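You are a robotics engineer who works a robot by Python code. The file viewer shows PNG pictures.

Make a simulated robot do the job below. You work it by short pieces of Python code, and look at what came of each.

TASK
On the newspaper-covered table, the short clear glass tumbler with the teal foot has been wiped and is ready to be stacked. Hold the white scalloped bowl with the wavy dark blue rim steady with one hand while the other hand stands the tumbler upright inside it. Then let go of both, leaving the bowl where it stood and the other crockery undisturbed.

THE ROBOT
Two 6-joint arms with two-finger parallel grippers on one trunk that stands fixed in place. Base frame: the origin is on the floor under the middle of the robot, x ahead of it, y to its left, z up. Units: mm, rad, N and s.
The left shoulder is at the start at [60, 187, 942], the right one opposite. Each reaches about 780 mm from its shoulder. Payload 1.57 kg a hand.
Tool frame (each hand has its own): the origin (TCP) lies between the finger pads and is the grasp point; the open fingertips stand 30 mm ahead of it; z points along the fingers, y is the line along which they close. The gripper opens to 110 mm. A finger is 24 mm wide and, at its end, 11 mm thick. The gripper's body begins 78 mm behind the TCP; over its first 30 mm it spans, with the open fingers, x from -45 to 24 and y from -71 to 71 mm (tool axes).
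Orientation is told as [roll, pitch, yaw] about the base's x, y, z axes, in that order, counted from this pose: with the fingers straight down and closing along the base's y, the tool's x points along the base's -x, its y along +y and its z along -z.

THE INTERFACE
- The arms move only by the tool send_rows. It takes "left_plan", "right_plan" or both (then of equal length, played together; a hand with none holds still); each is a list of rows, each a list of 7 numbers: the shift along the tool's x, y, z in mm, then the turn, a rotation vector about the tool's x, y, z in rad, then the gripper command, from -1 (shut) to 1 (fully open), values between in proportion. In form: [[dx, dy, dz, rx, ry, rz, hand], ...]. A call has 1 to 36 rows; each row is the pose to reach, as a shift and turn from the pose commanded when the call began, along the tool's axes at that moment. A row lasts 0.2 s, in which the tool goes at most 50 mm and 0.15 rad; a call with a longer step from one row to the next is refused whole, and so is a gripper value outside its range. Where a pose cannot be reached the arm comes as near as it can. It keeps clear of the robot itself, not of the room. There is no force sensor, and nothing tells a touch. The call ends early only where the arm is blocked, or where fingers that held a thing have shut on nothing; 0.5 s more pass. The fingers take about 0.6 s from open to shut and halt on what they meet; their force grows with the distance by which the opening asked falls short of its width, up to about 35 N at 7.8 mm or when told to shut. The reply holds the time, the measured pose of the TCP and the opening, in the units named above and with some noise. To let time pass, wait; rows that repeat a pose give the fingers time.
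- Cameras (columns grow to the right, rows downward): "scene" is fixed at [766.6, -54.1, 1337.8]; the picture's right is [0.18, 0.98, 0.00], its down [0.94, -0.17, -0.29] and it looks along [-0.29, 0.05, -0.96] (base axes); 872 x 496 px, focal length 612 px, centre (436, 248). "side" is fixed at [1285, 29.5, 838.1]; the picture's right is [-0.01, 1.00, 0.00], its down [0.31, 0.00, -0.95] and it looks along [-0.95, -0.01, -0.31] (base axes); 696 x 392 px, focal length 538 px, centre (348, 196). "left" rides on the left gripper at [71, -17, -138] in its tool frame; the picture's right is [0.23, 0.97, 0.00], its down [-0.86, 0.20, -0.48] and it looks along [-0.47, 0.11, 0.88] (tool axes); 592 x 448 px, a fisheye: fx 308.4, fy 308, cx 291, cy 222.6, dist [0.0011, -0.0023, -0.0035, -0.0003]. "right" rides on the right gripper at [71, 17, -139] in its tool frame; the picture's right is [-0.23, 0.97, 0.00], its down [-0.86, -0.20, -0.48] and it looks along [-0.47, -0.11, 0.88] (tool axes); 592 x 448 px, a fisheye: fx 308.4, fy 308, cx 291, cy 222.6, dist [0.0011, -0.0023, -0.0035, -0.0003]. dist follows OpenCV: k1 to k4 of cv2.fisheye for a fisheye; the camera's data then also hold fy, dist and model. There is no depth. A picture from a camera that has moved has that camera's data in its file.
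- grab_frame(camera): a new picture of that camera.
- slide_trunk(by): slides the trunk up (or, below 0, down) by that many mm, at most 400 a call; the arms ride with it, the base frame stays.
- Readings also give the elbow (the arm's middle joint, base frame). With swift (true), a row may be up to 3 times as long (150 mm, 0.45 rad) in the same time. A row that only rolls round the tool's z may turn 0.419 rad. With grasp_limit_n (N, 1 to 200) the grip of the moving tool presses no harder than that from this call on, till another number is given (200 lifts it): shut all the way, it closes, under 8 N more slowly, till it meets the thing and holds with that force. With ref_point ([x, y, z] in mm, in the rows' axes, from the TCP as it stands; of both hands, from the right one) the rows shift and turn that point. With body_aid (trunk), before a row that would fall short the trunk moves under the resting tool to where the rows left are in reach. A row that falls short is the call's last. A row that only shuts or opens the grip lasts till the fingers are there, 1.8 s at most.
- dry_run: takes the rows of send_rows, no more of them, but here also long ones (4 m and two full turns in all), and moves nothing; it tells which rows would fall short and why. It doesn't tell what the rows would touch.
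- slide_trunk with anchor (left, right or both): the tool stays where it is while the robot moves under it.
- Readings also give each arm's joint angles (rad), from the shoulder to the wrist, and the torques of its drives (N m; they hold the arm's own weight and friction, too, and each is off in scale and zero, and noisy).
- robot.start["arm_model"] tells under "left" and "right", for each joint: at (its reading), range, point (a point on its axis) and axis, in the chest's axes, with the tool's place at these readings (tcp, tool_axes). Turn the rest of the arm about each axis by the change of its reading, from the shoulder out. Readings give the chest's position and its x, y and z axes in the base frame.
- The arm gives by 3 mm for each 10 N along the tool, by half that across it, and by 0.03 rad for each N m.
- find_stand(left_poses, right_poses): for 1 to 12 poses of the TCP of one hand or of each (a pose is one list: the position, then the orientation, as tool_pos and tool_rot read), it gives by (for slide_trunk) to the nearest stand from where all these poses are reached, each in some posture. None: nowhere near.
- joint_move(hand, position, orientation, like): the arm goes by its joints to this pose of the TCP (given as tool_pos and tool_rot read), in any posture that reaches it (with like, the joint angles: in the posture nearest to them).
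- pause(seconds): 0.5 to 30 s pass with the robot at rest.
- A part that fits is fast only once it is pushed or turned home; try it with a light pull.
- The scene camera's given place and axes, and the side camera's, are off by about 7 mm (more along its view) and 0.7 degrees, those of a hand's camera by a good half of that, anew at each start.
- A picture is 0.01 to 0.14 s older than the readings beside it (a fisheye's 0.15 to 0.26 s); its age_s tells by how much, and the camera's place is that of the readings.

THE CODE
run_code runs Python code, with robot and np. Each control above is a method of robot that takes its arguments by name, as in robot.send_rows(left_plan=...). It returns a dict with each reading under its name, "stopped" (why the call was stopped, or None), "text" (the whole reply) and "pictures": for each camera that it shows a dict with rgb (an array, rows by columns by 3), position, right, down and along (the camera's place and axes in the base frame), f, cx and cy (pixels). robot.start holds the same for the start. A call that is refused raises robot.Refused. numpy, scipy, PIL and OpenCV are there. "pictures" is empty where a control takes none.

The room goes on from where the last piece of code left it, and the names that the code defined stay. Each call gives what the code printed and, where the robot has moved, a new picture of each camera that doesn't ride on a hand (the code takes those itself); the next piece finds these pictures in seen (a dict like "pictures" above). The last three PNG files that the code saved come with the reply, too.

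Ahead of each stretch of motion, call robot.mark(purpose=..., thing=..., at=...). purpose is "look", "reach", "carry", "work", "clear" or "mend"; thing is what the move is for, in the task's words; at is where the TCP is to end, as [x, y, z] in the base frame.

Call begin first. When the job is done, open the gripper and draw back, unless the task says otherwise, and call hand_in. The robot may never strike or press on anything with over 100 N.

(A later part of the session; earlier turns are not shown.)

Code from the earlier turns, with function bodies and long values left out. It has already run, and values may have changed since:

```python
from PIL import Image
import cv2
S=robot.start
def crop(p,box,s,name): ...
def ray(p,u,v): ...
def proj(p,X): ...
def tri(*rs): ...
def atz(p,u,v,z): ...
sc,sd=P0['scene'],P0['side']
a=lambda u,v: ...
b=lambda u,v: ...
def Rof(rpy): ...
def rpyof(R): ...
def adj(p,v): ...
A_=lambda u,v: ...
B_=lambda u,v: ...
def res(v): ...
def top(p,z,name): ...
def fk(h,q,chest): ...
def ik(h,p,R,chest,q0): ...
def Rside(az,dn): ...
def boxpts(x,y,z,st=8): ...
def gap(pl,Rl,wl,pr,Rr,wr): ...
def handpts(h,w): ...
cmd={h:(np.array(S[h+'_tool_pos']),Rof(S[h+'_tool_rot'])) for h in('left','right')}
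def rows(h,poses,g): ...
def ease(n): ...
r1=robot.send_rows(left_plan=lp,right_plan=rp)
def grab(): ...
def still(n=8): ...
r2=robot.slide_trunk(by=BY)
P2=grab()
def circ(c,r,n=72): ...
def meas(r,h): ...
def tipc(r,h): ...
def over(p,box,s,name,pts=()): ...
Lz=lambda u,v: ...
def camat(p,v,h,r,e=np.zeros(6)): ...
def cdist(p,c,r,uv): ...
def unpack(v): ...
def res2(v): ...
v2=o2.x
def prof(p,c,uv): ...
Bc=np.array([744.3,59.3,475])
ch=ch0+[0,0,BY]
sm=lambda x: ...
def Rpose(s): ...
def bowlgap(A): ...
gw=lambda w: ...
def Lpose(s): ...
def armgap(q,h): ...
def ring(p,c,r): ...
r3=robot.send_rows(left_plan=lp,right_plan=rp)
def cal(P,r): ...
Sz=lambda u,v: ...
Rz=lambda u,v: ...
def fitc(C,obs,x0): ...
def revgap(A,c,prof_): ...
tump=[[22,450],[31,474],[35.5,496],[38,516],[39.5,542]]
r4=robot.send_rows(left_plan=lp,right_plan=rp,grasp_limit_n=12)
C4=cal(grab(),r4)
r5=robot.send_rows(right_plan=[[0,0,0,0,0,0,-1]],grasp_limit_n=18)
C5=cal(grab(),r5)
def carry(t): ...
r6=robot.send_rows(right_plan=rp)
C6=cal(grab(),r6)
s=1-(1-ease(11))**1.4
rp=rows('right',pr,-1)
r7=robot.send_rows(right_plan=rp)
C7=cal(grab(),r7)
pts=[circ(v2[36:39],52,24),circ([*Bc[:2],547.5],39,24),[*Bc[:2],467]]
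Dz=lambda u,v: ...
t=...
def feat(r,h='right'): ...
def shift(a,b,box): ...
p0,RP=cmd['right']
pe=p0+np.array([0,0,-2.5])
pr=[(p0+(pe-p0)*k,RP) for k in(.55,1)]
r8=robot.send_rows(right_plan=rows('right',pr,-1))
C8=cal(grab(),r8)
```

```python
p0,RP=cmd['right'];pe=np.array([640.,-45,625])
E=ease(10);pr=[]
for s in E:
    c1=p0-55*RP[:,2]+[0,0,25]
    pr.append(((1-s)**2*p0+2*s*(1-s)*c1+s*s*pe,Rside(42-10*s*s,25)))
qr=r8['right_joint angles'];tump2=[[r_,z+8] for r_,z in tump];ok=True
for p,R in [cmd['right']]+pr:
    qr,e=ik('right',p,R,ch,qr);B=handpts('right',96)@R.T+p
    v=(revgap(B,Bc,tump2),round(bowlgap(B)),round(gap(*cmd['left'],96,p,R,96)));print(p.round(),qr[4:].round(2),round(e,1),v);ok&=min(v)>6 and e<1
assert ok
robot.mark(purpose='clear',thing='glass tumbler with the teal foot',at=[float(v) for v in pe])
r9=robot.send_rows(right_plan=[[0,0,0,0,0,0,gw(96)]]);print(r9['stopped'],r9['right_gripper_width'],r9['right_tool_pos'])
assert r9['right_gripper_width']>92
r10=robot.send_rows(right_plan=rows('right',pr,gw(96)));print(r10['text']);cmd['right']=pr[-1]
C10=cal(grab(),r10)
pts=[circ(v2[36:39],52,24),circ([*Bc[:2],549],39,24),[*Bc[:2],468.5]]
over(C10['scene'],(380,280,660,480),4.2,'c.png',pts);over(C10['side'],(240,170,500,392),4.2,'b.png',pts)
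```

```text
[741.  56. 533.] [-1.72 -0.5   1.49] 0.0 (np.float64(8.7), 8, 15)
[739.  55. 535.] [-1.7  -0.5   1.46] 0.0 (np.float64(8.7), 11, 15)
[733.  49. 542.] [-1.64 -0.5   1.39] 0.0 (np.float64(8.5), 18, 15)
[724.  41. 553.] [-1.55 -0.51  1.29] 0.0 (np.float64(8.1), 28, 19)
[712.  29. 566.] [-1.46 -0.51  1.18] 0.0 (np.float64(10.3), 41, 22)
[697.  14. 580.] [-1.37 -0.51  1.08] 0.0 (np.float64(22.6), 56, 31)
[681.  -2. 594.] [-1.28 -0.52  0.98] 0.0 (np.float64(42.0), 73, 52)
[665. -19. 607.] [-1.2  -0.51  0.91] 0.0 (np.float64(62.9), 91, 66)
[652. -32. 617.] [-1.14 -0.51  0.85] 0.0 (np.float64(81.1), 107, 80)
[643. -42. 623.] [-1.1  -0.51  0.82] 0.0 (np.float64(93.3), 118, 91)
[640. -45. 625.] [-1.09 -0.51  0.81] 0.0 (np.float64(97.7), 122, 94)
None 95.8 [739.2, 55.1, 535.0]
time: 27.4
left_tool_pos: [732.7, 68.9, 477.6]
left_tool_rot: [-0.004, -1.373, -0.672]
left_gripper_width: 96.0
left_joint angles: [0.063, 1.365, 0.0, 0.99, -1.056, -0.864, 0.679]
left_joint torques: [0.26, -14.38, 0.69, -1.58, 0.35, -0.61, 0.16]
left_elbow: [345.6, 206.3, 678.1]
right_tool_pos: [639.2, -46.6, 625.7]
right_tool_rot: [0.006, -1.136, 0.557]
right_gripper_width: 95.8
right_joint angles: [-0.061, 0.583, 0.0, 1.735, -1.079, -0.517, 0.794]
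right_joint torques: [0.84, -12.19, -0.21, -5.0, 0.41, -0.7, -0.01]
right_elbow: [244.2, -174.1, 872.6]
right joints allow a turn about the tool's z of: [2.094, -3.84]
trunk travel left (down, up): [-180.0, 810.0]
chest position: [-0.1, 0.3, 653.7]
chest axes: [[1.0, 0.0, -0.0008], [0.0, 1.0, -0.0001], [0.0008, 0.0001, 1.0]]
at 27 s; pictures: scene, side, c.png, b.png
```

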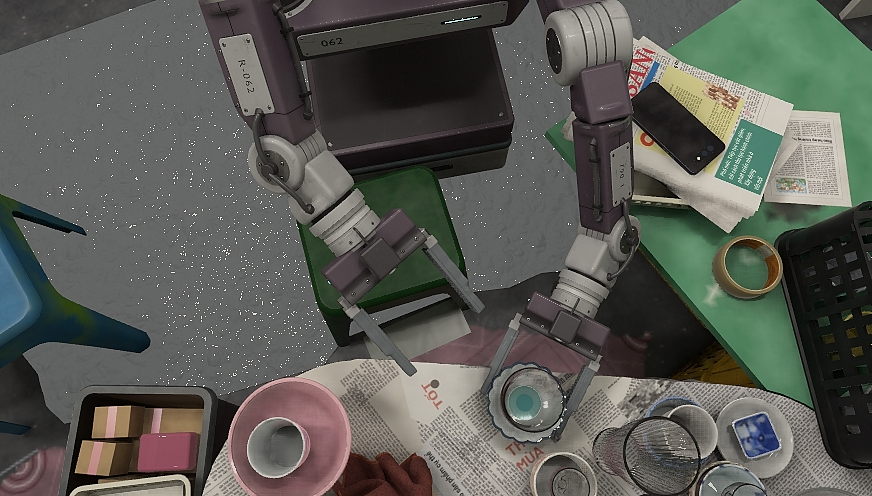

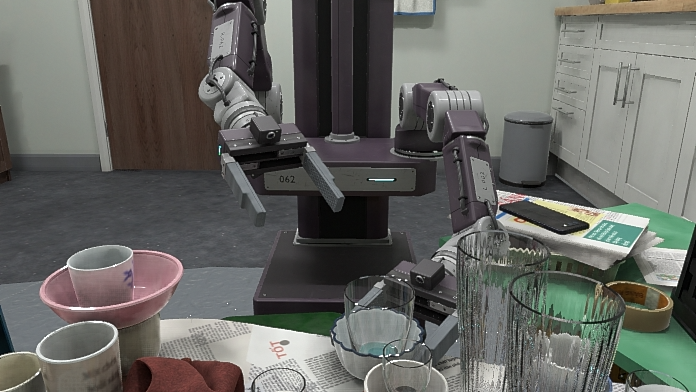

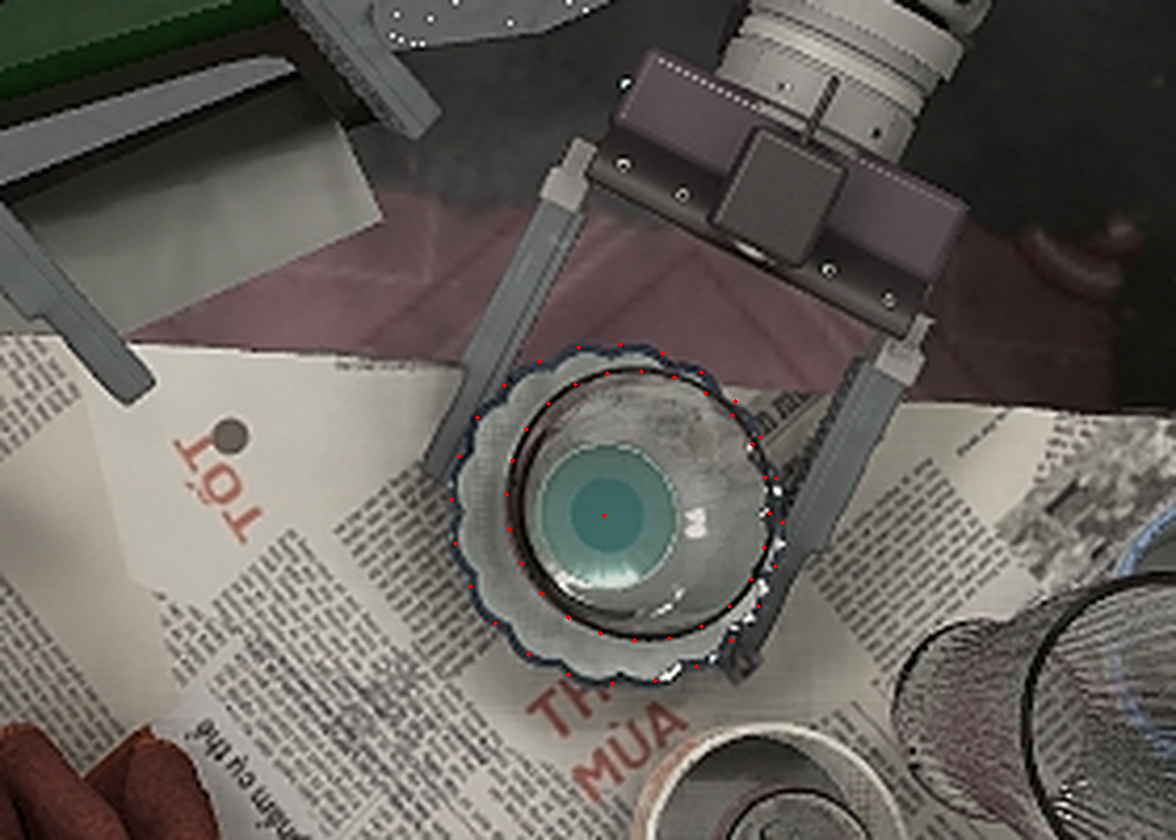

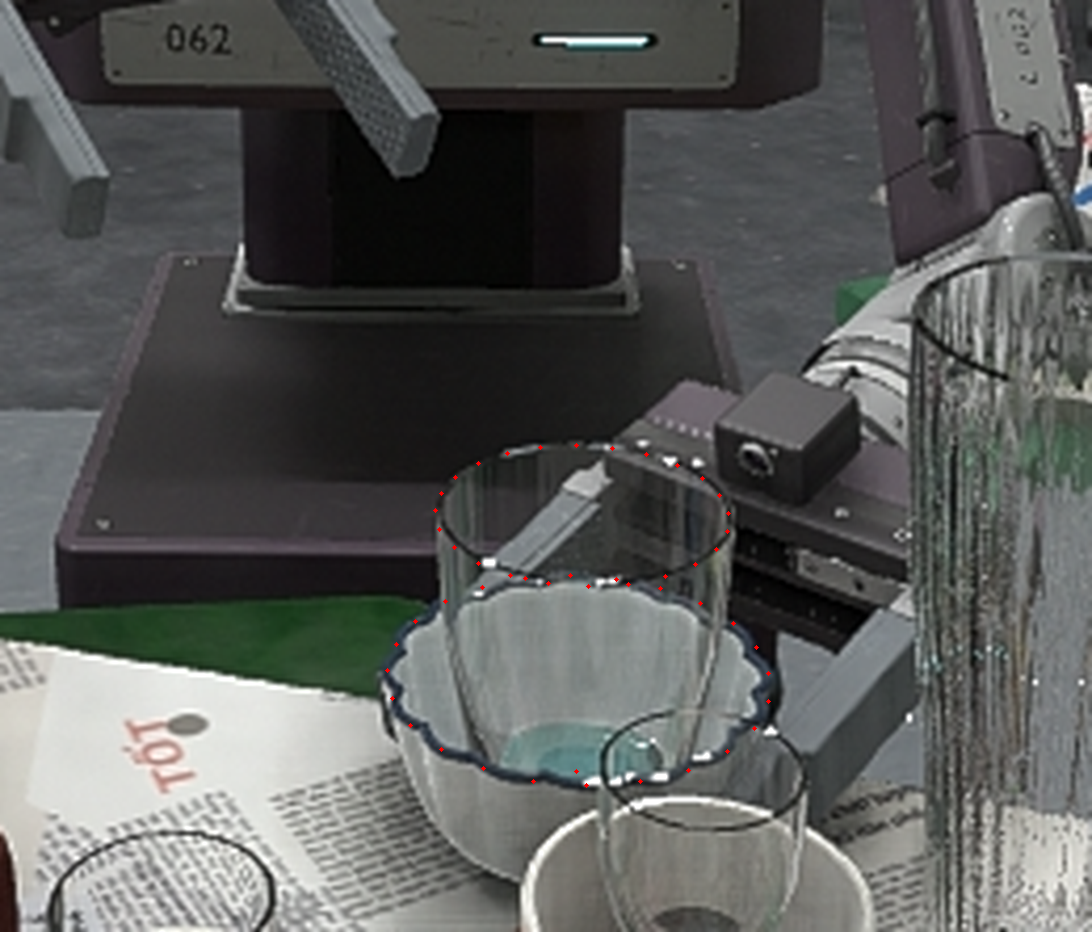

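```python
def Lback(s):
    if s>=0: return Lpose(s)
    p,R=Lpose(0);d=(Lpose(0)[0]-Lpose(.01)[0])/.01
    return p-s*d+np.array([0,60,0])*s*s,R
pl=[Lback(1-1.5*s) for s in ease(15)];ql=r10['left_joint angles'];ok=True
for l in pl:
    ql,e=ik('left',*l,ch,ql);A=handpts('left',110)@l[1].T+l[0]
    v=(round(bowlgap(A),1),revgap(A,Bc,tump2),round(armgap(ql,'left')),round(gap(*l,110,*cmd['right'],96)));print(l[0].round(),round(ql[5],2),round(e,1),v)
    ok&=v[0]>4 and v[2]>66 and v[3]>25 and e<1
lp=rows('left',pl,1);t=robot.dry_run(left_plan=lp)['text'];print(t);assert ok and 'every row' in t
robot.mark(purpose='clear',thing='white scalloped bowl',at=[float(v) for v in pl[-1][0]])
r11=robot.send_rows(left_plan=[[0,0,0,0,0,0,1]]);print(r11['stopped'],r11['left_gripper_width'])
assert r11['left_gripper_width']>108
r12=robot.send_rows(left_plan=lp);print(r12['text']);cmd['left']=pl[-1]
C12=cal(grab(),r12)
over(C12['scene'],(380,280,660,480),4.2,'c.png',pts)
Image.fromarray(np.vstack([sc['rgb'][330:],C12['scene']['rgb'][330:]])).resize((1570,598),Image.LANCZOS).save('a.png')
Image.fromarray(np.vstack([sd['rgb'][180:],C12['side']['rgb'][180:]])).resize((1392,848),Image.LANCZOS).save('b.png')
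```

```text
[732.  69. 478.] -0.86 0.0 (np.float64(4.5), np.float64(22.4), 70, 94)
[729.  71. 479.] -0.85 0.0 (np.float64(4.5), np.float64(22.4), 72, 92)
[724.  74. 481.] -0.84 0.0 (np.float64(4.5), np.float64(22.4), 75, 89)
[718.  79. 484.] -0.82 0.0 (np.float64(4.4), np.float64(22.4), 76, 87)
[711.  83. 487.] -0.82 0.0 (np.float64(4.7), np.float64(22.6), 75, 85)
[702.  88. 492.] -0.82 0.0 (np.float64(6.1), np.float64(24.2), 75, 85)
[691.  94. 502.] -0.84 0.0 (np.float64(10.5), np.float64(27.1), 80, 84)
[680. 100. 517.] -0.85 0.0 (np.float64(19.9), np.float64(31.7), 92, 74)
[669. 106. 538.] -0.85 0.0 (np.float64(34.0), np.float64(38.6), 107, 59)
[659. 113. 559.] -0.85 0.0 (np.float64(55.0), np.float64(49.1), 124, 48)
[649. 121. 578.] -0.86 0.0 (np.float64(76.6), np.float64(64.5), 139, 40)
[641. 129. 594.] -0.86 0.0 (np.float64(94.0), np.float64(76.6), 151, 40)
[635. 136. 606.] -0.86 0.0 (np.float64(107.4), np.float64(87.1), 161, 44)
[632. 141. 613.] -0.86 0.0 (np.float64(115.8), np.float64(94.1), 167, 48)
[631. 143. 616.] -0.86 0.0 (np.float64(118.7), np.float64(96.6), 169, 50)
every row is in reach
None 109.9
time: 31.7
left_tool_pos: [630.7, 142.6, 615.2]
left_tool_rot: [-0.001, -1.278, -0.569]
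left_gripper_width: 109.9
left_joint angles: [0.215, 0.649, 0.0, 1.81, -1.107, -0.86, 0.63]
left_joint torques: [1.1, -13.0, 0.66, -1.92, 0.69, -1.18, 0.13]
left_elbow: [253.3, 230.9, 859.1]
right_tool_pos: [639.2, -46.1, 625.4]
right_tool_rot: [0.005, -1.136, 0.557]
right_gripper_width: 95.8
right_joint angles: [-0.061, 0.583, 0.0, 1.733, -1.082, -0.517, 0.798]
right_joint torques: [0.68, -12.14, -0.19, -5.17, 0.47, -0.65, -0.04]
right_elbow: [244.2, -174.1, 872.6]
left joints allow a turn about the tool's z of: [3.665, -2.269]
trunk travel left (down, up): [-180.0, 810.0]
chest position: [-0.1, 0.4, 653.7]
chest axes: [[1.0, 0.0, -0.0009], [0.0, 1.0, -0.0002], [0.0009, 0.0002, 1.0]]
at 32 s; pictures: scene, side, c.png, a.png, b.png
```

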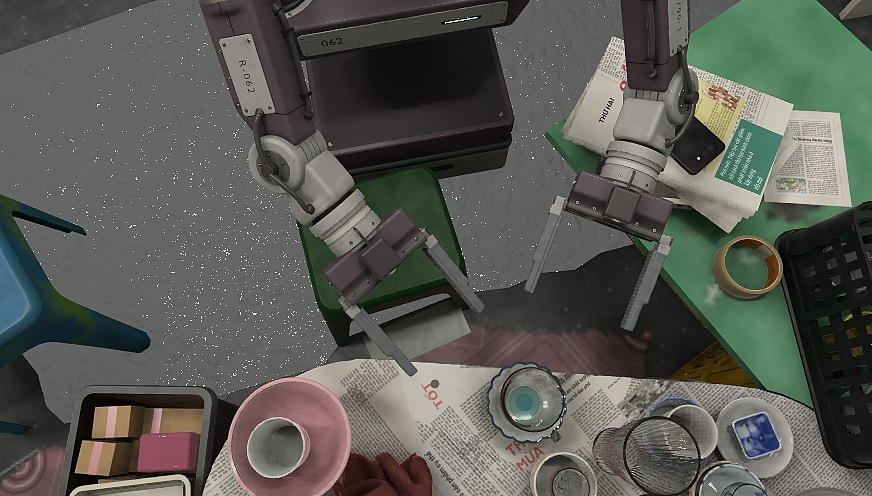

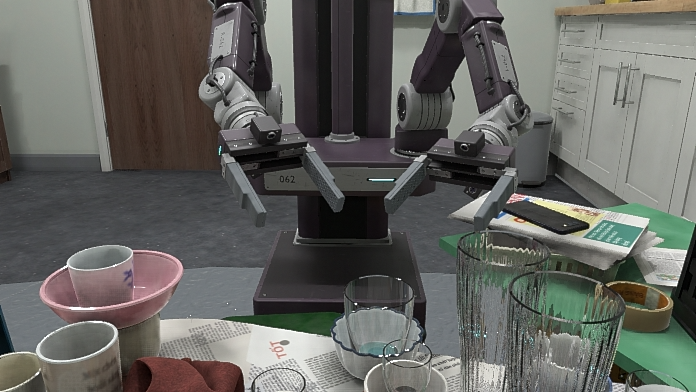

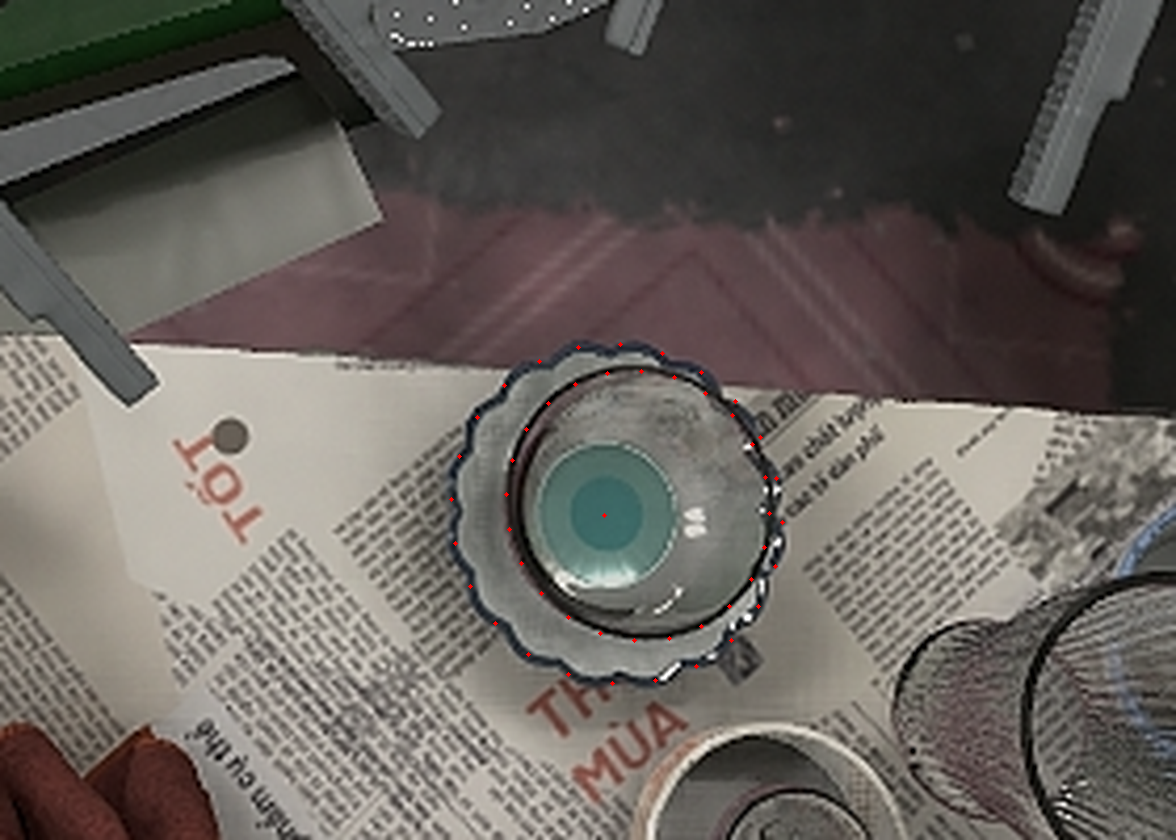

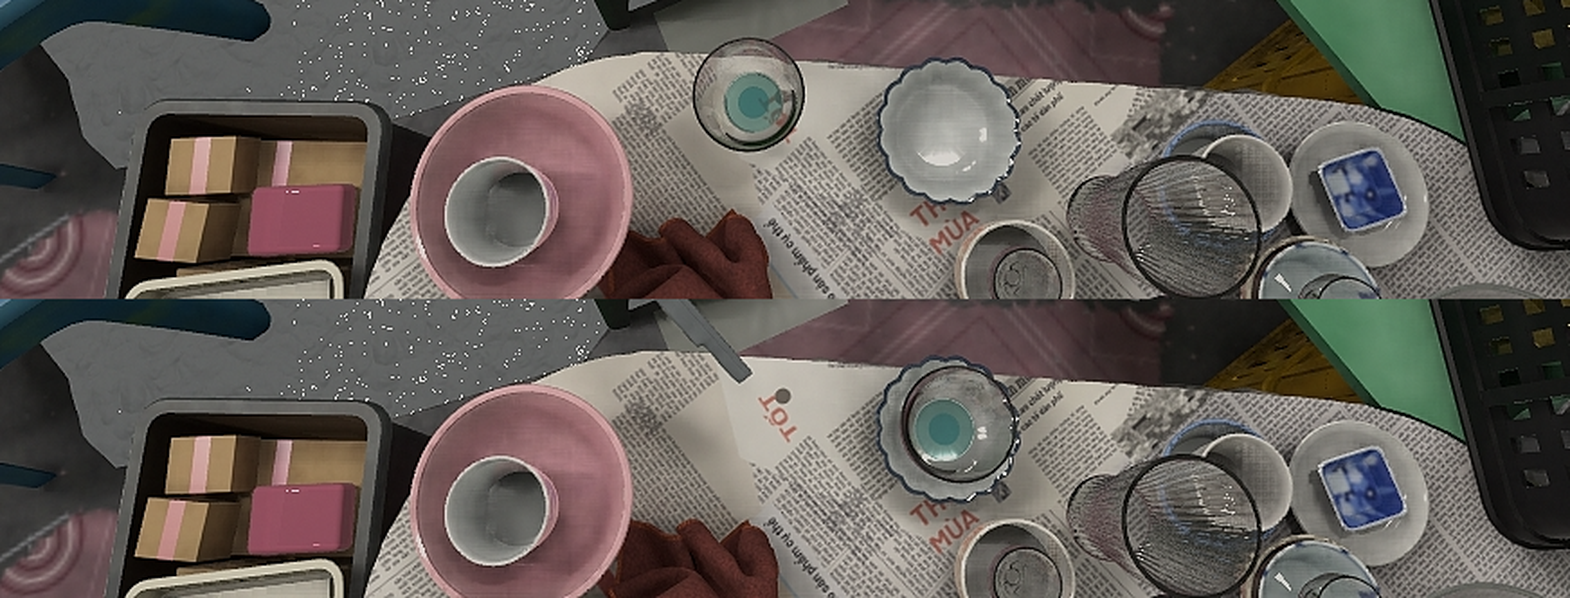

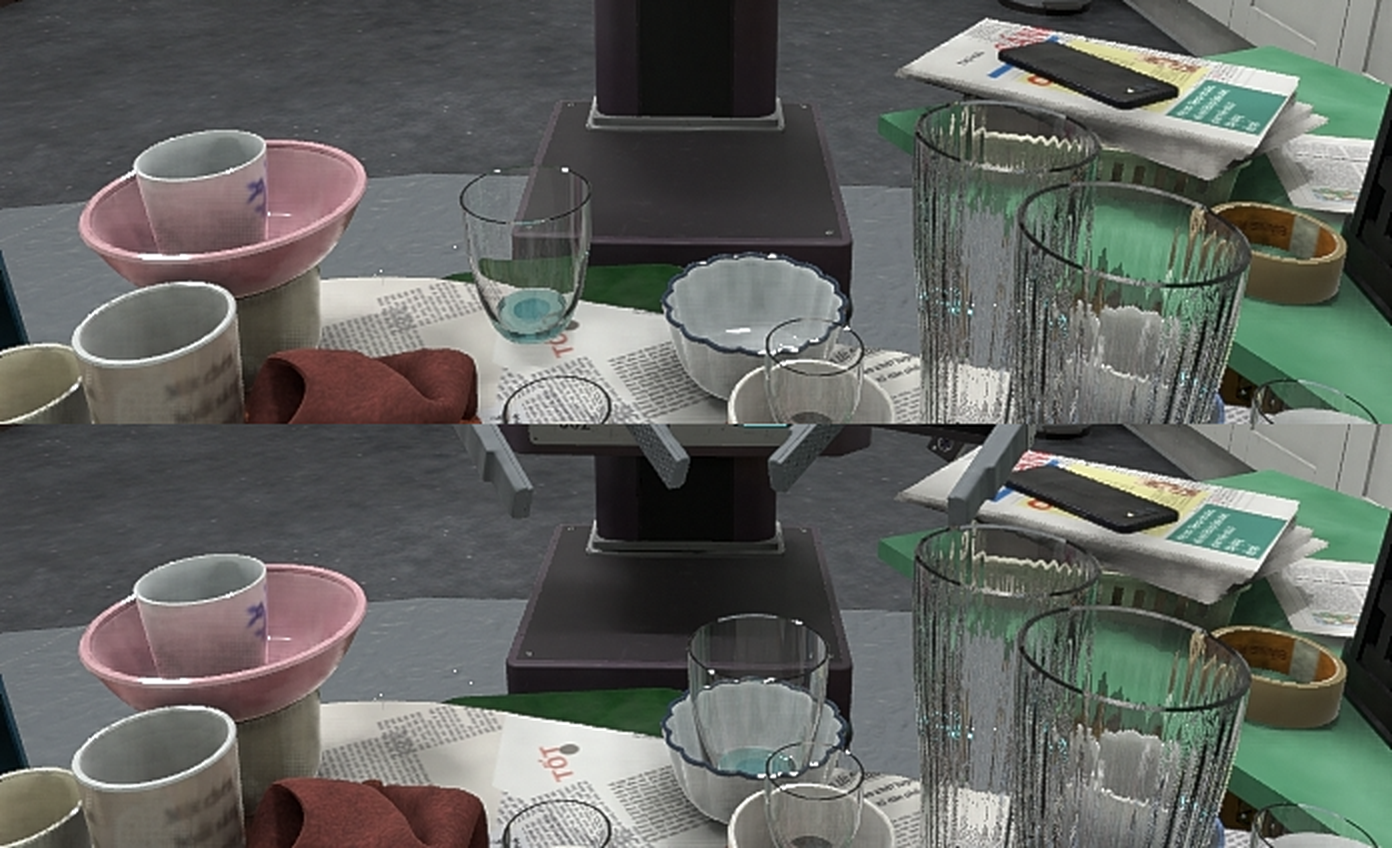

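Request:
hand_in()

```text
Handed in.
```

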